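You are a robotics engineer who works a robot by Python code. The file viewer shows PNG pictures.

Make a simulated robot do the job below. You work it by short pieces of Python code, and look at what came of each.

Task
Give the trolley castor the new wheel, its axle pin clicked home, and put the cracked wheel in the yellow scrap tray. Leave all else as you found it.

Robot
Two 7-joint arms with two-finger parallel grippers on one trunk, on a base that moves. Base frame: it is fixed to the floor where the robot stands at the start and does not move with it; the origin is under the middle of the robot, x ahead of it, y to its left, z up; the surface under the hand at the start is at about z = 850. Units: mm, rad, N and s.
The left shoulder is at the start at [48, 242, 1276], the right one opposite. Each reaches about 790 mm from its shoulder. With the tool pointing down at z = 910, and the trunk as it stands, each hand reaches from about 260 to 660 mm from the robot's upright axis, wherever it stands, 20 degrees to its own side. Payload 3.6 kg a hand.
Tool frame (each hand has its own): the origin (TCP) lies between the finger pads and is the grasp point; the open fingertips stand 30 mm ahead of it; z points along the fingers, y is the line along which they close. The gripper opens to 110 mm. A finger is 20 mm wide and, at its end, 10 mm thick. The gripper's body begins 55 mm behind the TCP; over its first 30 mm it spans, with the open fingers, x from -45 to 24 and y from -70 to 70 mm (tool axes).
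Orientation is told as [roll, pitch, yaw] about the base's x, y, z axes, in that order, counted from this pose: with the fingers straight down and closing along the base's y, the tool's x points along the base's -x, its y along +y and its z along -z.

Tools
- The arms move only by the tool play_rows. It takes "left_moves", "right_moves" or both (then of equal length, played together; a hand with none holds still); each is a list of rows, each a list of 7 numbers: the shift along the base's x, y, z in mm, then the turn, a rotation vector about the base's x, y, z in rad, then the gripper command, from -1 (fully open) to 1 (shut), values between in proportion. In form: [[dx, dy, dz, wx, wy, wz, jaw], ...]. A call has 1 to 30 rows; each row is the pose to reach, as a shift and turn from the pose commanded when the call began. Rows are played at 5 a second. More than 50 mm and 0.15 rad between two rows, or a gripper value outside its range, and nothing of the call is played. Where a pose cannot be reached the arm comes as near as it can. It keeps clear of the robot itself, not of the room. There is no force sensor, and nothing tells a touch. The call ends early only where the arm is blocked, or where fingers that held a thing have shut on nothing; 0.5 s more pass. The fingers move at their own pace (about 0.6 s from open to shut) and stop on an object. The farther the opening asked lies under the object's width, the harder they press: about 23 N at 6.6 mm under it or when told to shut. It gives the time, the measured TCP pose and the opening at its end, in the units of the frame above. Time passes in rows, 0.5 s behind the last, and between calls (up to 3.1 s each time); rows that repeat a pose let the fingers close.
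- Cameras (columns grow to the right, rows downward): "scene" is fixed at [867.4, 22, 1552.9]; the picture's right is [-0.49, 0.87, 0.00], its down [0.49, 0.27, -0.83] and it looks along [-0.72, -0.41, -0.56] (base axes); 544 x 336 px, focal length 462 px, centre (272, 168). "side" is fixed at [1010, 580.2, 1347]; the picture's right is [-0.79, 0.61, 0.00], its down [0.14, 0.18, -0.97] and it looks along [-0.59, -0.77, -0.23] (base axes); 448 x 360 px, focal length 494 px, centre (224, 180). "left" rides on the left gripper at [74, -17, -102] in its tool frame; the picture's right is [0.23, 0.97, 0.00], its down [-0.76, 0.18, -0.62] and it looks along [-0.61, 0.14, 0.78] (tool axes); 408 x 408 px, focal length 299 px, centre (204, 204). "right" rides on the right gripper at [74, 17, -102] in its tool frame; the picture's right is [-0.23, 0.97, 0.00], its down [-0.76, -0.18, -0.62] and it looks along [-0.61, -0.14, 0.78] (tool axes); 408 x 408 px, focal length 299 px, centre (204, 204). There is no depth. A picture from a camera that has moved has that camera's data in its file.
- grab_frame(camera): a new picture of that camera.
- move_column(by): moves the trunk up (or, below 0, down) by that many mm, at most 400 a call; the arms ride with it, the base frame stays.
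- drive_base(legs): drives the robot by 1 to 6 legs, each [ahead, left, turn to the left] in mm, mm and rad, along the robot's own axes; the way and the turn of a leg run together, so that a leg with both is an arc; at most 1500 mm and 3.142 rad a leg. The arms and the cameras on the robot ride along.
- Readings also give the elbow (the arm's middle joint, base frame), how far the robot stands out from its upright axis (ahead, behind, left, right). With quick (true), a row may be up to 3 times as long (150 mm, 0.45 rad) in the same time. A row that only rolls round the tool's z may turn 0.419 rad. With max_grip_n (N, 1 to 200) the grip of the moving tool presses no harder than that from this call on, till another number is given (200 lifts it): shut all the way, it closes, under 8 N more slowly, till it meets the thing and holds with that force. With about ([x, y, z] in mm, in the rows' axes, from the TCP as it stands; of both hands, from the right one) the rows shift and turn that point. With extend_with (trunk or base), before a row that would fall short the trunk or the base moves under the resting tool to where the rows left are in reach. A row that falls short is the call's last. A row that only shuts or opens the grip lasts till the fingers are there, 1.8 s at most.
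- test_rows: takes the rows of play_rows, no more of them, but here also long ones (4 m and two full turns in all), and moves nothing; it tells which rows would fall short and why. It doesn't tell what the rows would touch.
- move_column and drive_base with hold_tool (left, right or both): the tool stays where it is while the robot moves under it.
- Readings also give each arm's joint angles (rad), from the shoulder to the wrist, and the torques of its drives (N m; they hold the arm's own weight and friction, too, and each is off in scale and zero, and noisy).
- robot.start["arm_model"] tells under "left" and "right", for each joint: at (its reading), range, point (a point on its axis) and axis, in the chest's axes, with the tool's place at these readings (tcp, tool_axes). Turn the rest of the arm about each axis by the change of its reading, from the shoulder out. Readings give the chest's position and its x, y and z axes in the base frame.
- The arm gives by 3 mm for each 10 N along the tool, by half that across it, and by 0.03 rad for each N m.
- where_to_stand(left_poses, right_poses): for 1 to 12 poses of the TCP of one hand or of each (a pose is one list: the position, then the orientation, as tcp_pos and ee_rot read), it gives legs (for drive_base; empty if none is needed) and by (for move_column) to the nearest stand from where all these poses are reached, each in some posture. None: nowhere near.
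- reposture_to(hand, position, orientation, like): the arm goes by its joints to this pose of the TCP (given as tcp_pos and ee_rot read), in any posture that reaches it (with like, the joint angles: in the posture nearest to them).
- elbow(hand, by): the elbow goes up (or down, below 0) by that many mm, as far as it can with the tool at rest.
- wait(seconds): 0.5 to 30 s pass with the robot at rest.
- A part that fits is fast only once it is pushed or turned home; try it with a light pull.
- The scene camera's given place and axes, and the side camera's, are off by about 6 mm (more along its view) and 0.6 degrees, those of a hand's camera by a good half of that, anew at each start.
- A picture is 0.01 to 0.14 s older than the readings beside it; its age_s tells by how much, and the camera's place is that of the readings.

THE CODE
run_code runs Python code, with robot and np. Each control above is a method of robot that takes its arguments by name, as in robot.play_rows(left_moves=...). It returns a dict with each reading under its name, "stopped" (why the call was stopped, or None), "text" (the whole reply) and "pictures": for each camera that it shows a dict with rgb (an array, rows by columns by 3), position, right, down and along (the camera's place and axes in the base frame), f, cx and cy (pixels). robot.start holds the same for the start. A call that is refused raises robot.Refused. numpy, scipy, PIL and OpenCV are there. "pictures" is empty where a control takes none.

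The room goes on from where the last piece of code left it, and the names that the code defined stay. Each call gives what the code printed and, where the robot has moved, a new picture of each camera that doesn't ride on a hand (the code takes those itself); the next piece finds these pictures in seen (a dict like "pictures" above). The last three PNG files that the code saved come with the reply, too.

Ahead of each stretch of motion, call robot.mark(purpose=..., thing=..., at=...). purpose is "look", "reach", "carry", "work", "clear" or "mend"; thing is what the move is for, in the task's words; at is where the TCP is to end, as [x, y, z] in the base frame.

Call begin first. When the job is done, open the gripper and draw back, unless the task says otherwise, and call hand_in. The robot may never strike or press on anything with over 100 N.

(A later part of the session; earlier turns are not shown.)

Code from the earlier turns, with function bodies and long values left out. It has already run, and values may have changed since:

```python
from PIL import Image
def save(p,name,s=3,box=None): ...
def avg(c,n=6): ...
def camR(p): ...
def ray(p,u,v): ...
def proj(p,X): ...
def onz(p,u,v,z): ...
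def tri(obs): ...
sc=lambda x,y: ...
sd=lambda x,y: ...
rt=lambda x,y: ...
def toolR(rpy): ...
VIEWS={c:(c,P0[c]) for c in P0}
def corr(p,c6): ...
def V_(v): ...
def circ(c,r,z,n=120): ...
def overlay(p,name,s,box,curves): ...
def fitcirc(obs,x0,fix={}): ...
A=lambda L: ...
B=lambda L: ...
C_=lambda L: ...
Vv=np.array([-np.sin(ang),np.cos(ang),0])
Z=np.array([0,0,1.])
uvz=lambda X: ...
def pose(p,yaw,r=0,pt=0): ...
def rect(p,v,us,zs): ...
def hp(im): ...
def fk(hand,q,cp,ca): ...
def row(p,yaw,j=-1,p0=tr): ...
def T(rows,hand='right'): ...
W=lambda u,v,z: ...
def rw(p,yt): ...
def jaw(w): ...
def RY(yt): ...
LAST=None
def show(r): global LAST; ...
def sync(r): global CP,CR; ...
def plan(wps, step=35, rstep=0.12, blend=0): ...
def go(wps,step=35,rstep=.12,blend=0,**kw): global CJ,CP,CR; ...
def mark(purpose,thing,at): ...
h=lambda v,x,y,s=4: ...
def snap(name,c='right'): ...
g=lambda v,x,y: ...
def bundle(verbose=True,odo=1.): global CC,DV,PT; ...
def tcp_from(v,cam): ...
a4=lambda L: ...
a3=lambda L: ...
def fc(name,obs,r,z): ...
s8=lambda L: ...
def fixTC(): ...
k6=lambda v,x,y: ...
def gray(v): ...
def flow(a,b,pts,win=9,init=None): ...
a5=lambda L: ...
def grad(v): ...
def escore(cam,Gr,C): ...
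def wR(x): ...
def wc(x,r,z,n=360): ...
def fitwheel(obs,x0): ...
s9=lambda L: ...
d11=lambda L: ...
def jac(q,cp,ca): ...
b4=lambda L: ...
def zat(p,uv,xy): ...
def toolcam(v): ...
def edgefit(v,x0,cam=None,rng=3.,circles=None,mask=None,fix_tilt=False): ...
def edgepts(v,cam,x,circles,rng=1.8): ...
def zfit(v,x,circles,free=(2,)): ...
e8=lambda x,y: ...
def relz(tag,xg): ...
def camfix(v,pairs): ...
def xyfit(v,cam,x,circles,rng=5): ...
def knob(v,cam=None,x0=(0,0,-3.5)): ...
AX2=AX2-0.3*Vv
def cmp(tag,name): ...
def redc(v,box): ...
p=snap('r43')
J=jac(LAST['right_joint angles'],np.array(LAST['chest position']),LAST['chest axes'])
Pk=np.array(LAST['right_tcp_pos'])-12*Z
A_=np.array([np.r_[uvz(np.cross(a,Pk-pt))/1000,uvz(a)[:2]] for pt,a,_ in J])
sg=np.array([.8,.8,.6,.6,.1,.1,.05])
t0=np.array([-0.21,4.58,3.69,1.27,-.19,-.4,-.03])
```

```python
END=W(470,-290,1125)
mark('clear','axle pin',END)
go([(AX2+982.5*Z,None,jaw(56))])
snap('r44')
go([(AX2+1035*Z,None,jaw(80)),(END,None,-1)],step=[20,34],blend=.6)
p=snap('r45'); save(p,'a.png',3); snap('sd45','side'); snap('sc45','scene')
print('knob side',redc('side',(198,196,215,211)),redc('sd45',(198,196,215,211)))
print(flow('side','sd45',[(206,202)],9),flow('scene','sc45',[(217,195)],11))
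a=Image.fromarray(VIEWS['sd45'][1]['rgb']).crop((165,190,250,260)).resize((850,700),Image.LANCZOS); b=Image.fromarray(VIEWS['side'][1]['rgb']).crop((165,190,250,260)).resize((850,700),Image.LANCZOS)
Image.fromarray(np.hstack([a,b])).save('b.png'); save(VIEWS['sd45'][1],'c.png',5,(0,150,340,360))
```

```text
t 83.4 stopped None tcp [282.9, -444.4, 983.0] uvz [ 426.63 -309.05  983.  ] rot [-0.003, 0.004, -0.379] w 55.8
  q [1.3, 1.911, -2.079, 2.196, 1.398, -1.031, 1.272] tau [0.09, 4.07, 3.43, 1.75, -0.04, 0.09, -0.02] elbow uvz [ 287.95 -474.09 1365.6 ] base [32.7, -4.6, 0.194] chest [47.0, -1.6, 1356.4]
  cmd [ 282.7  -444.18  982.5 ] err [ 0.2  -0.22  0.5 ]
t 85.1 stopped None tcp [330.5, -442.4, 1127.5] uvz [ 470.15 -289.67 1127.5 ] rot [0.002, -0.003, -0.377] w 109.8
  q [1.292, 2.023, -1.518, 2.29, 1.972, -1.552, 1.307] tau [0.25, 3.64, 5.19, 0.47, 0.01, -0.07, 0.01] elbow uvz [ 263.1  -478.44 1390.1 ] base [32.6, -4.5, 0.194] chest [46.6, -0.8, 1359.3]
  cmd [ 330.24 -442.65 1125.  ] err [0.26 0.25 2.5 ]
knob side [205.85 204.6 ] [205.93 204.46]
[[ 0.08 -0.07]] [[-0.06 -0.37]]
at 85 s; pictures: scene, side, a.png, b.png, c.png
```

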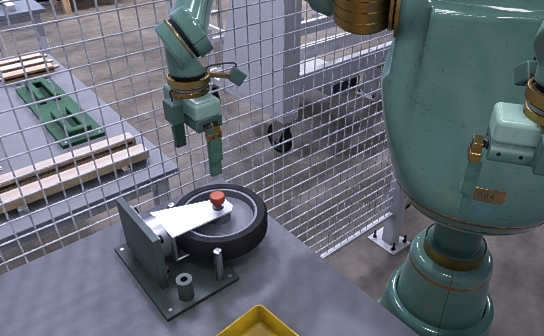

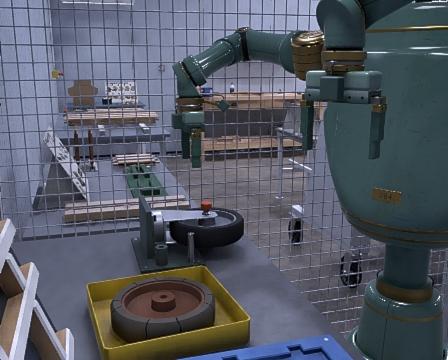

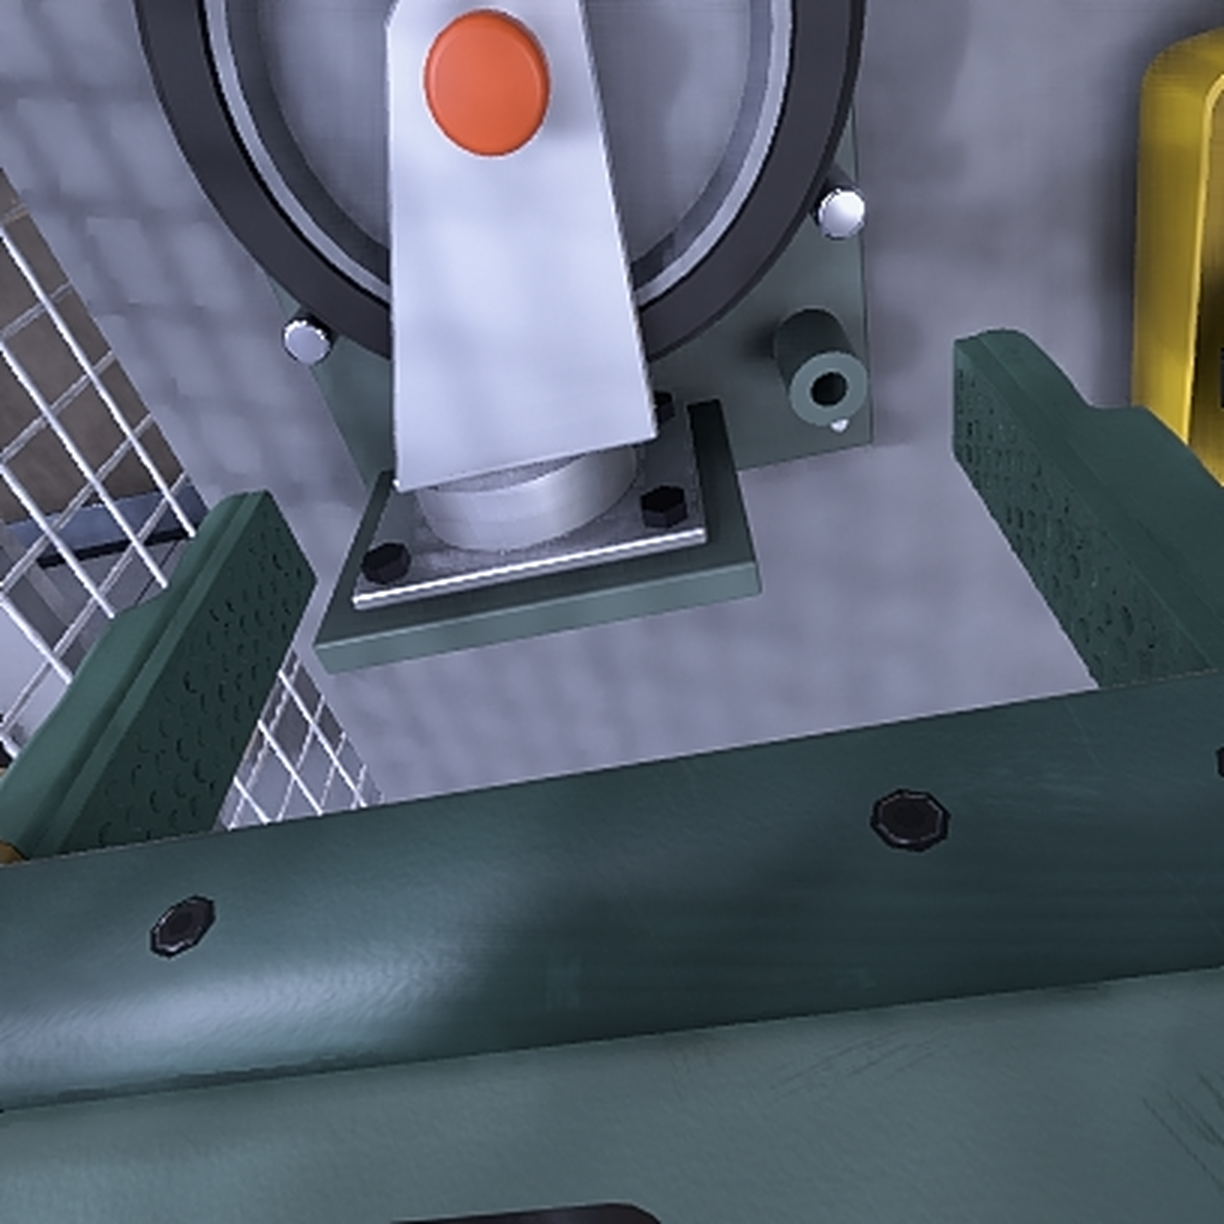

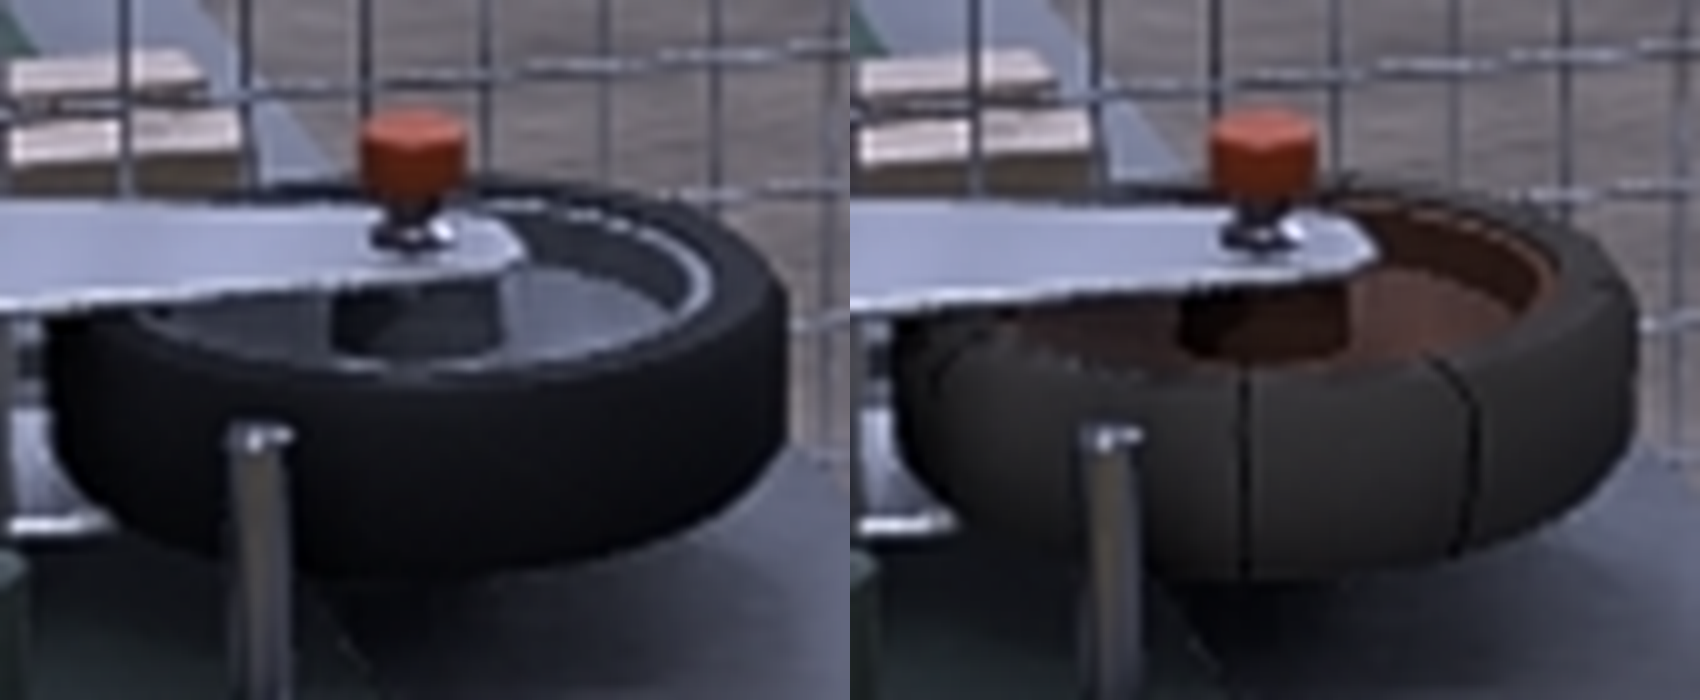

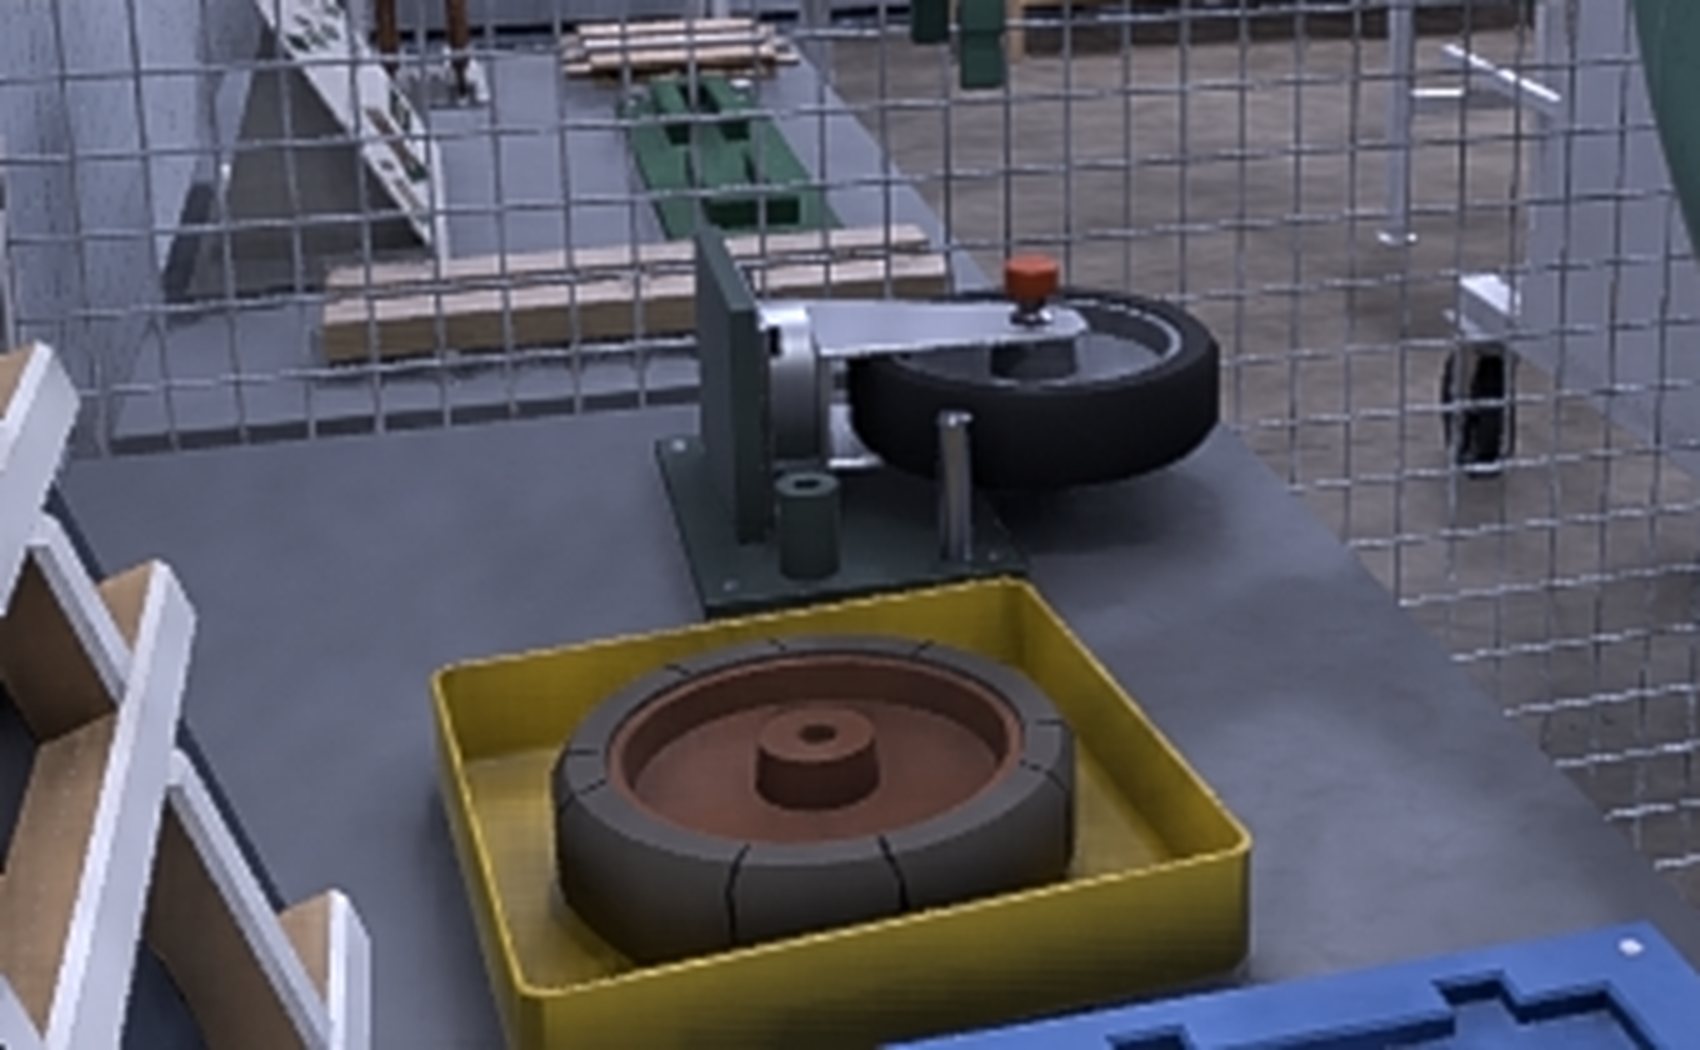

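Request:
hand_in()

```text
Handed in.
```

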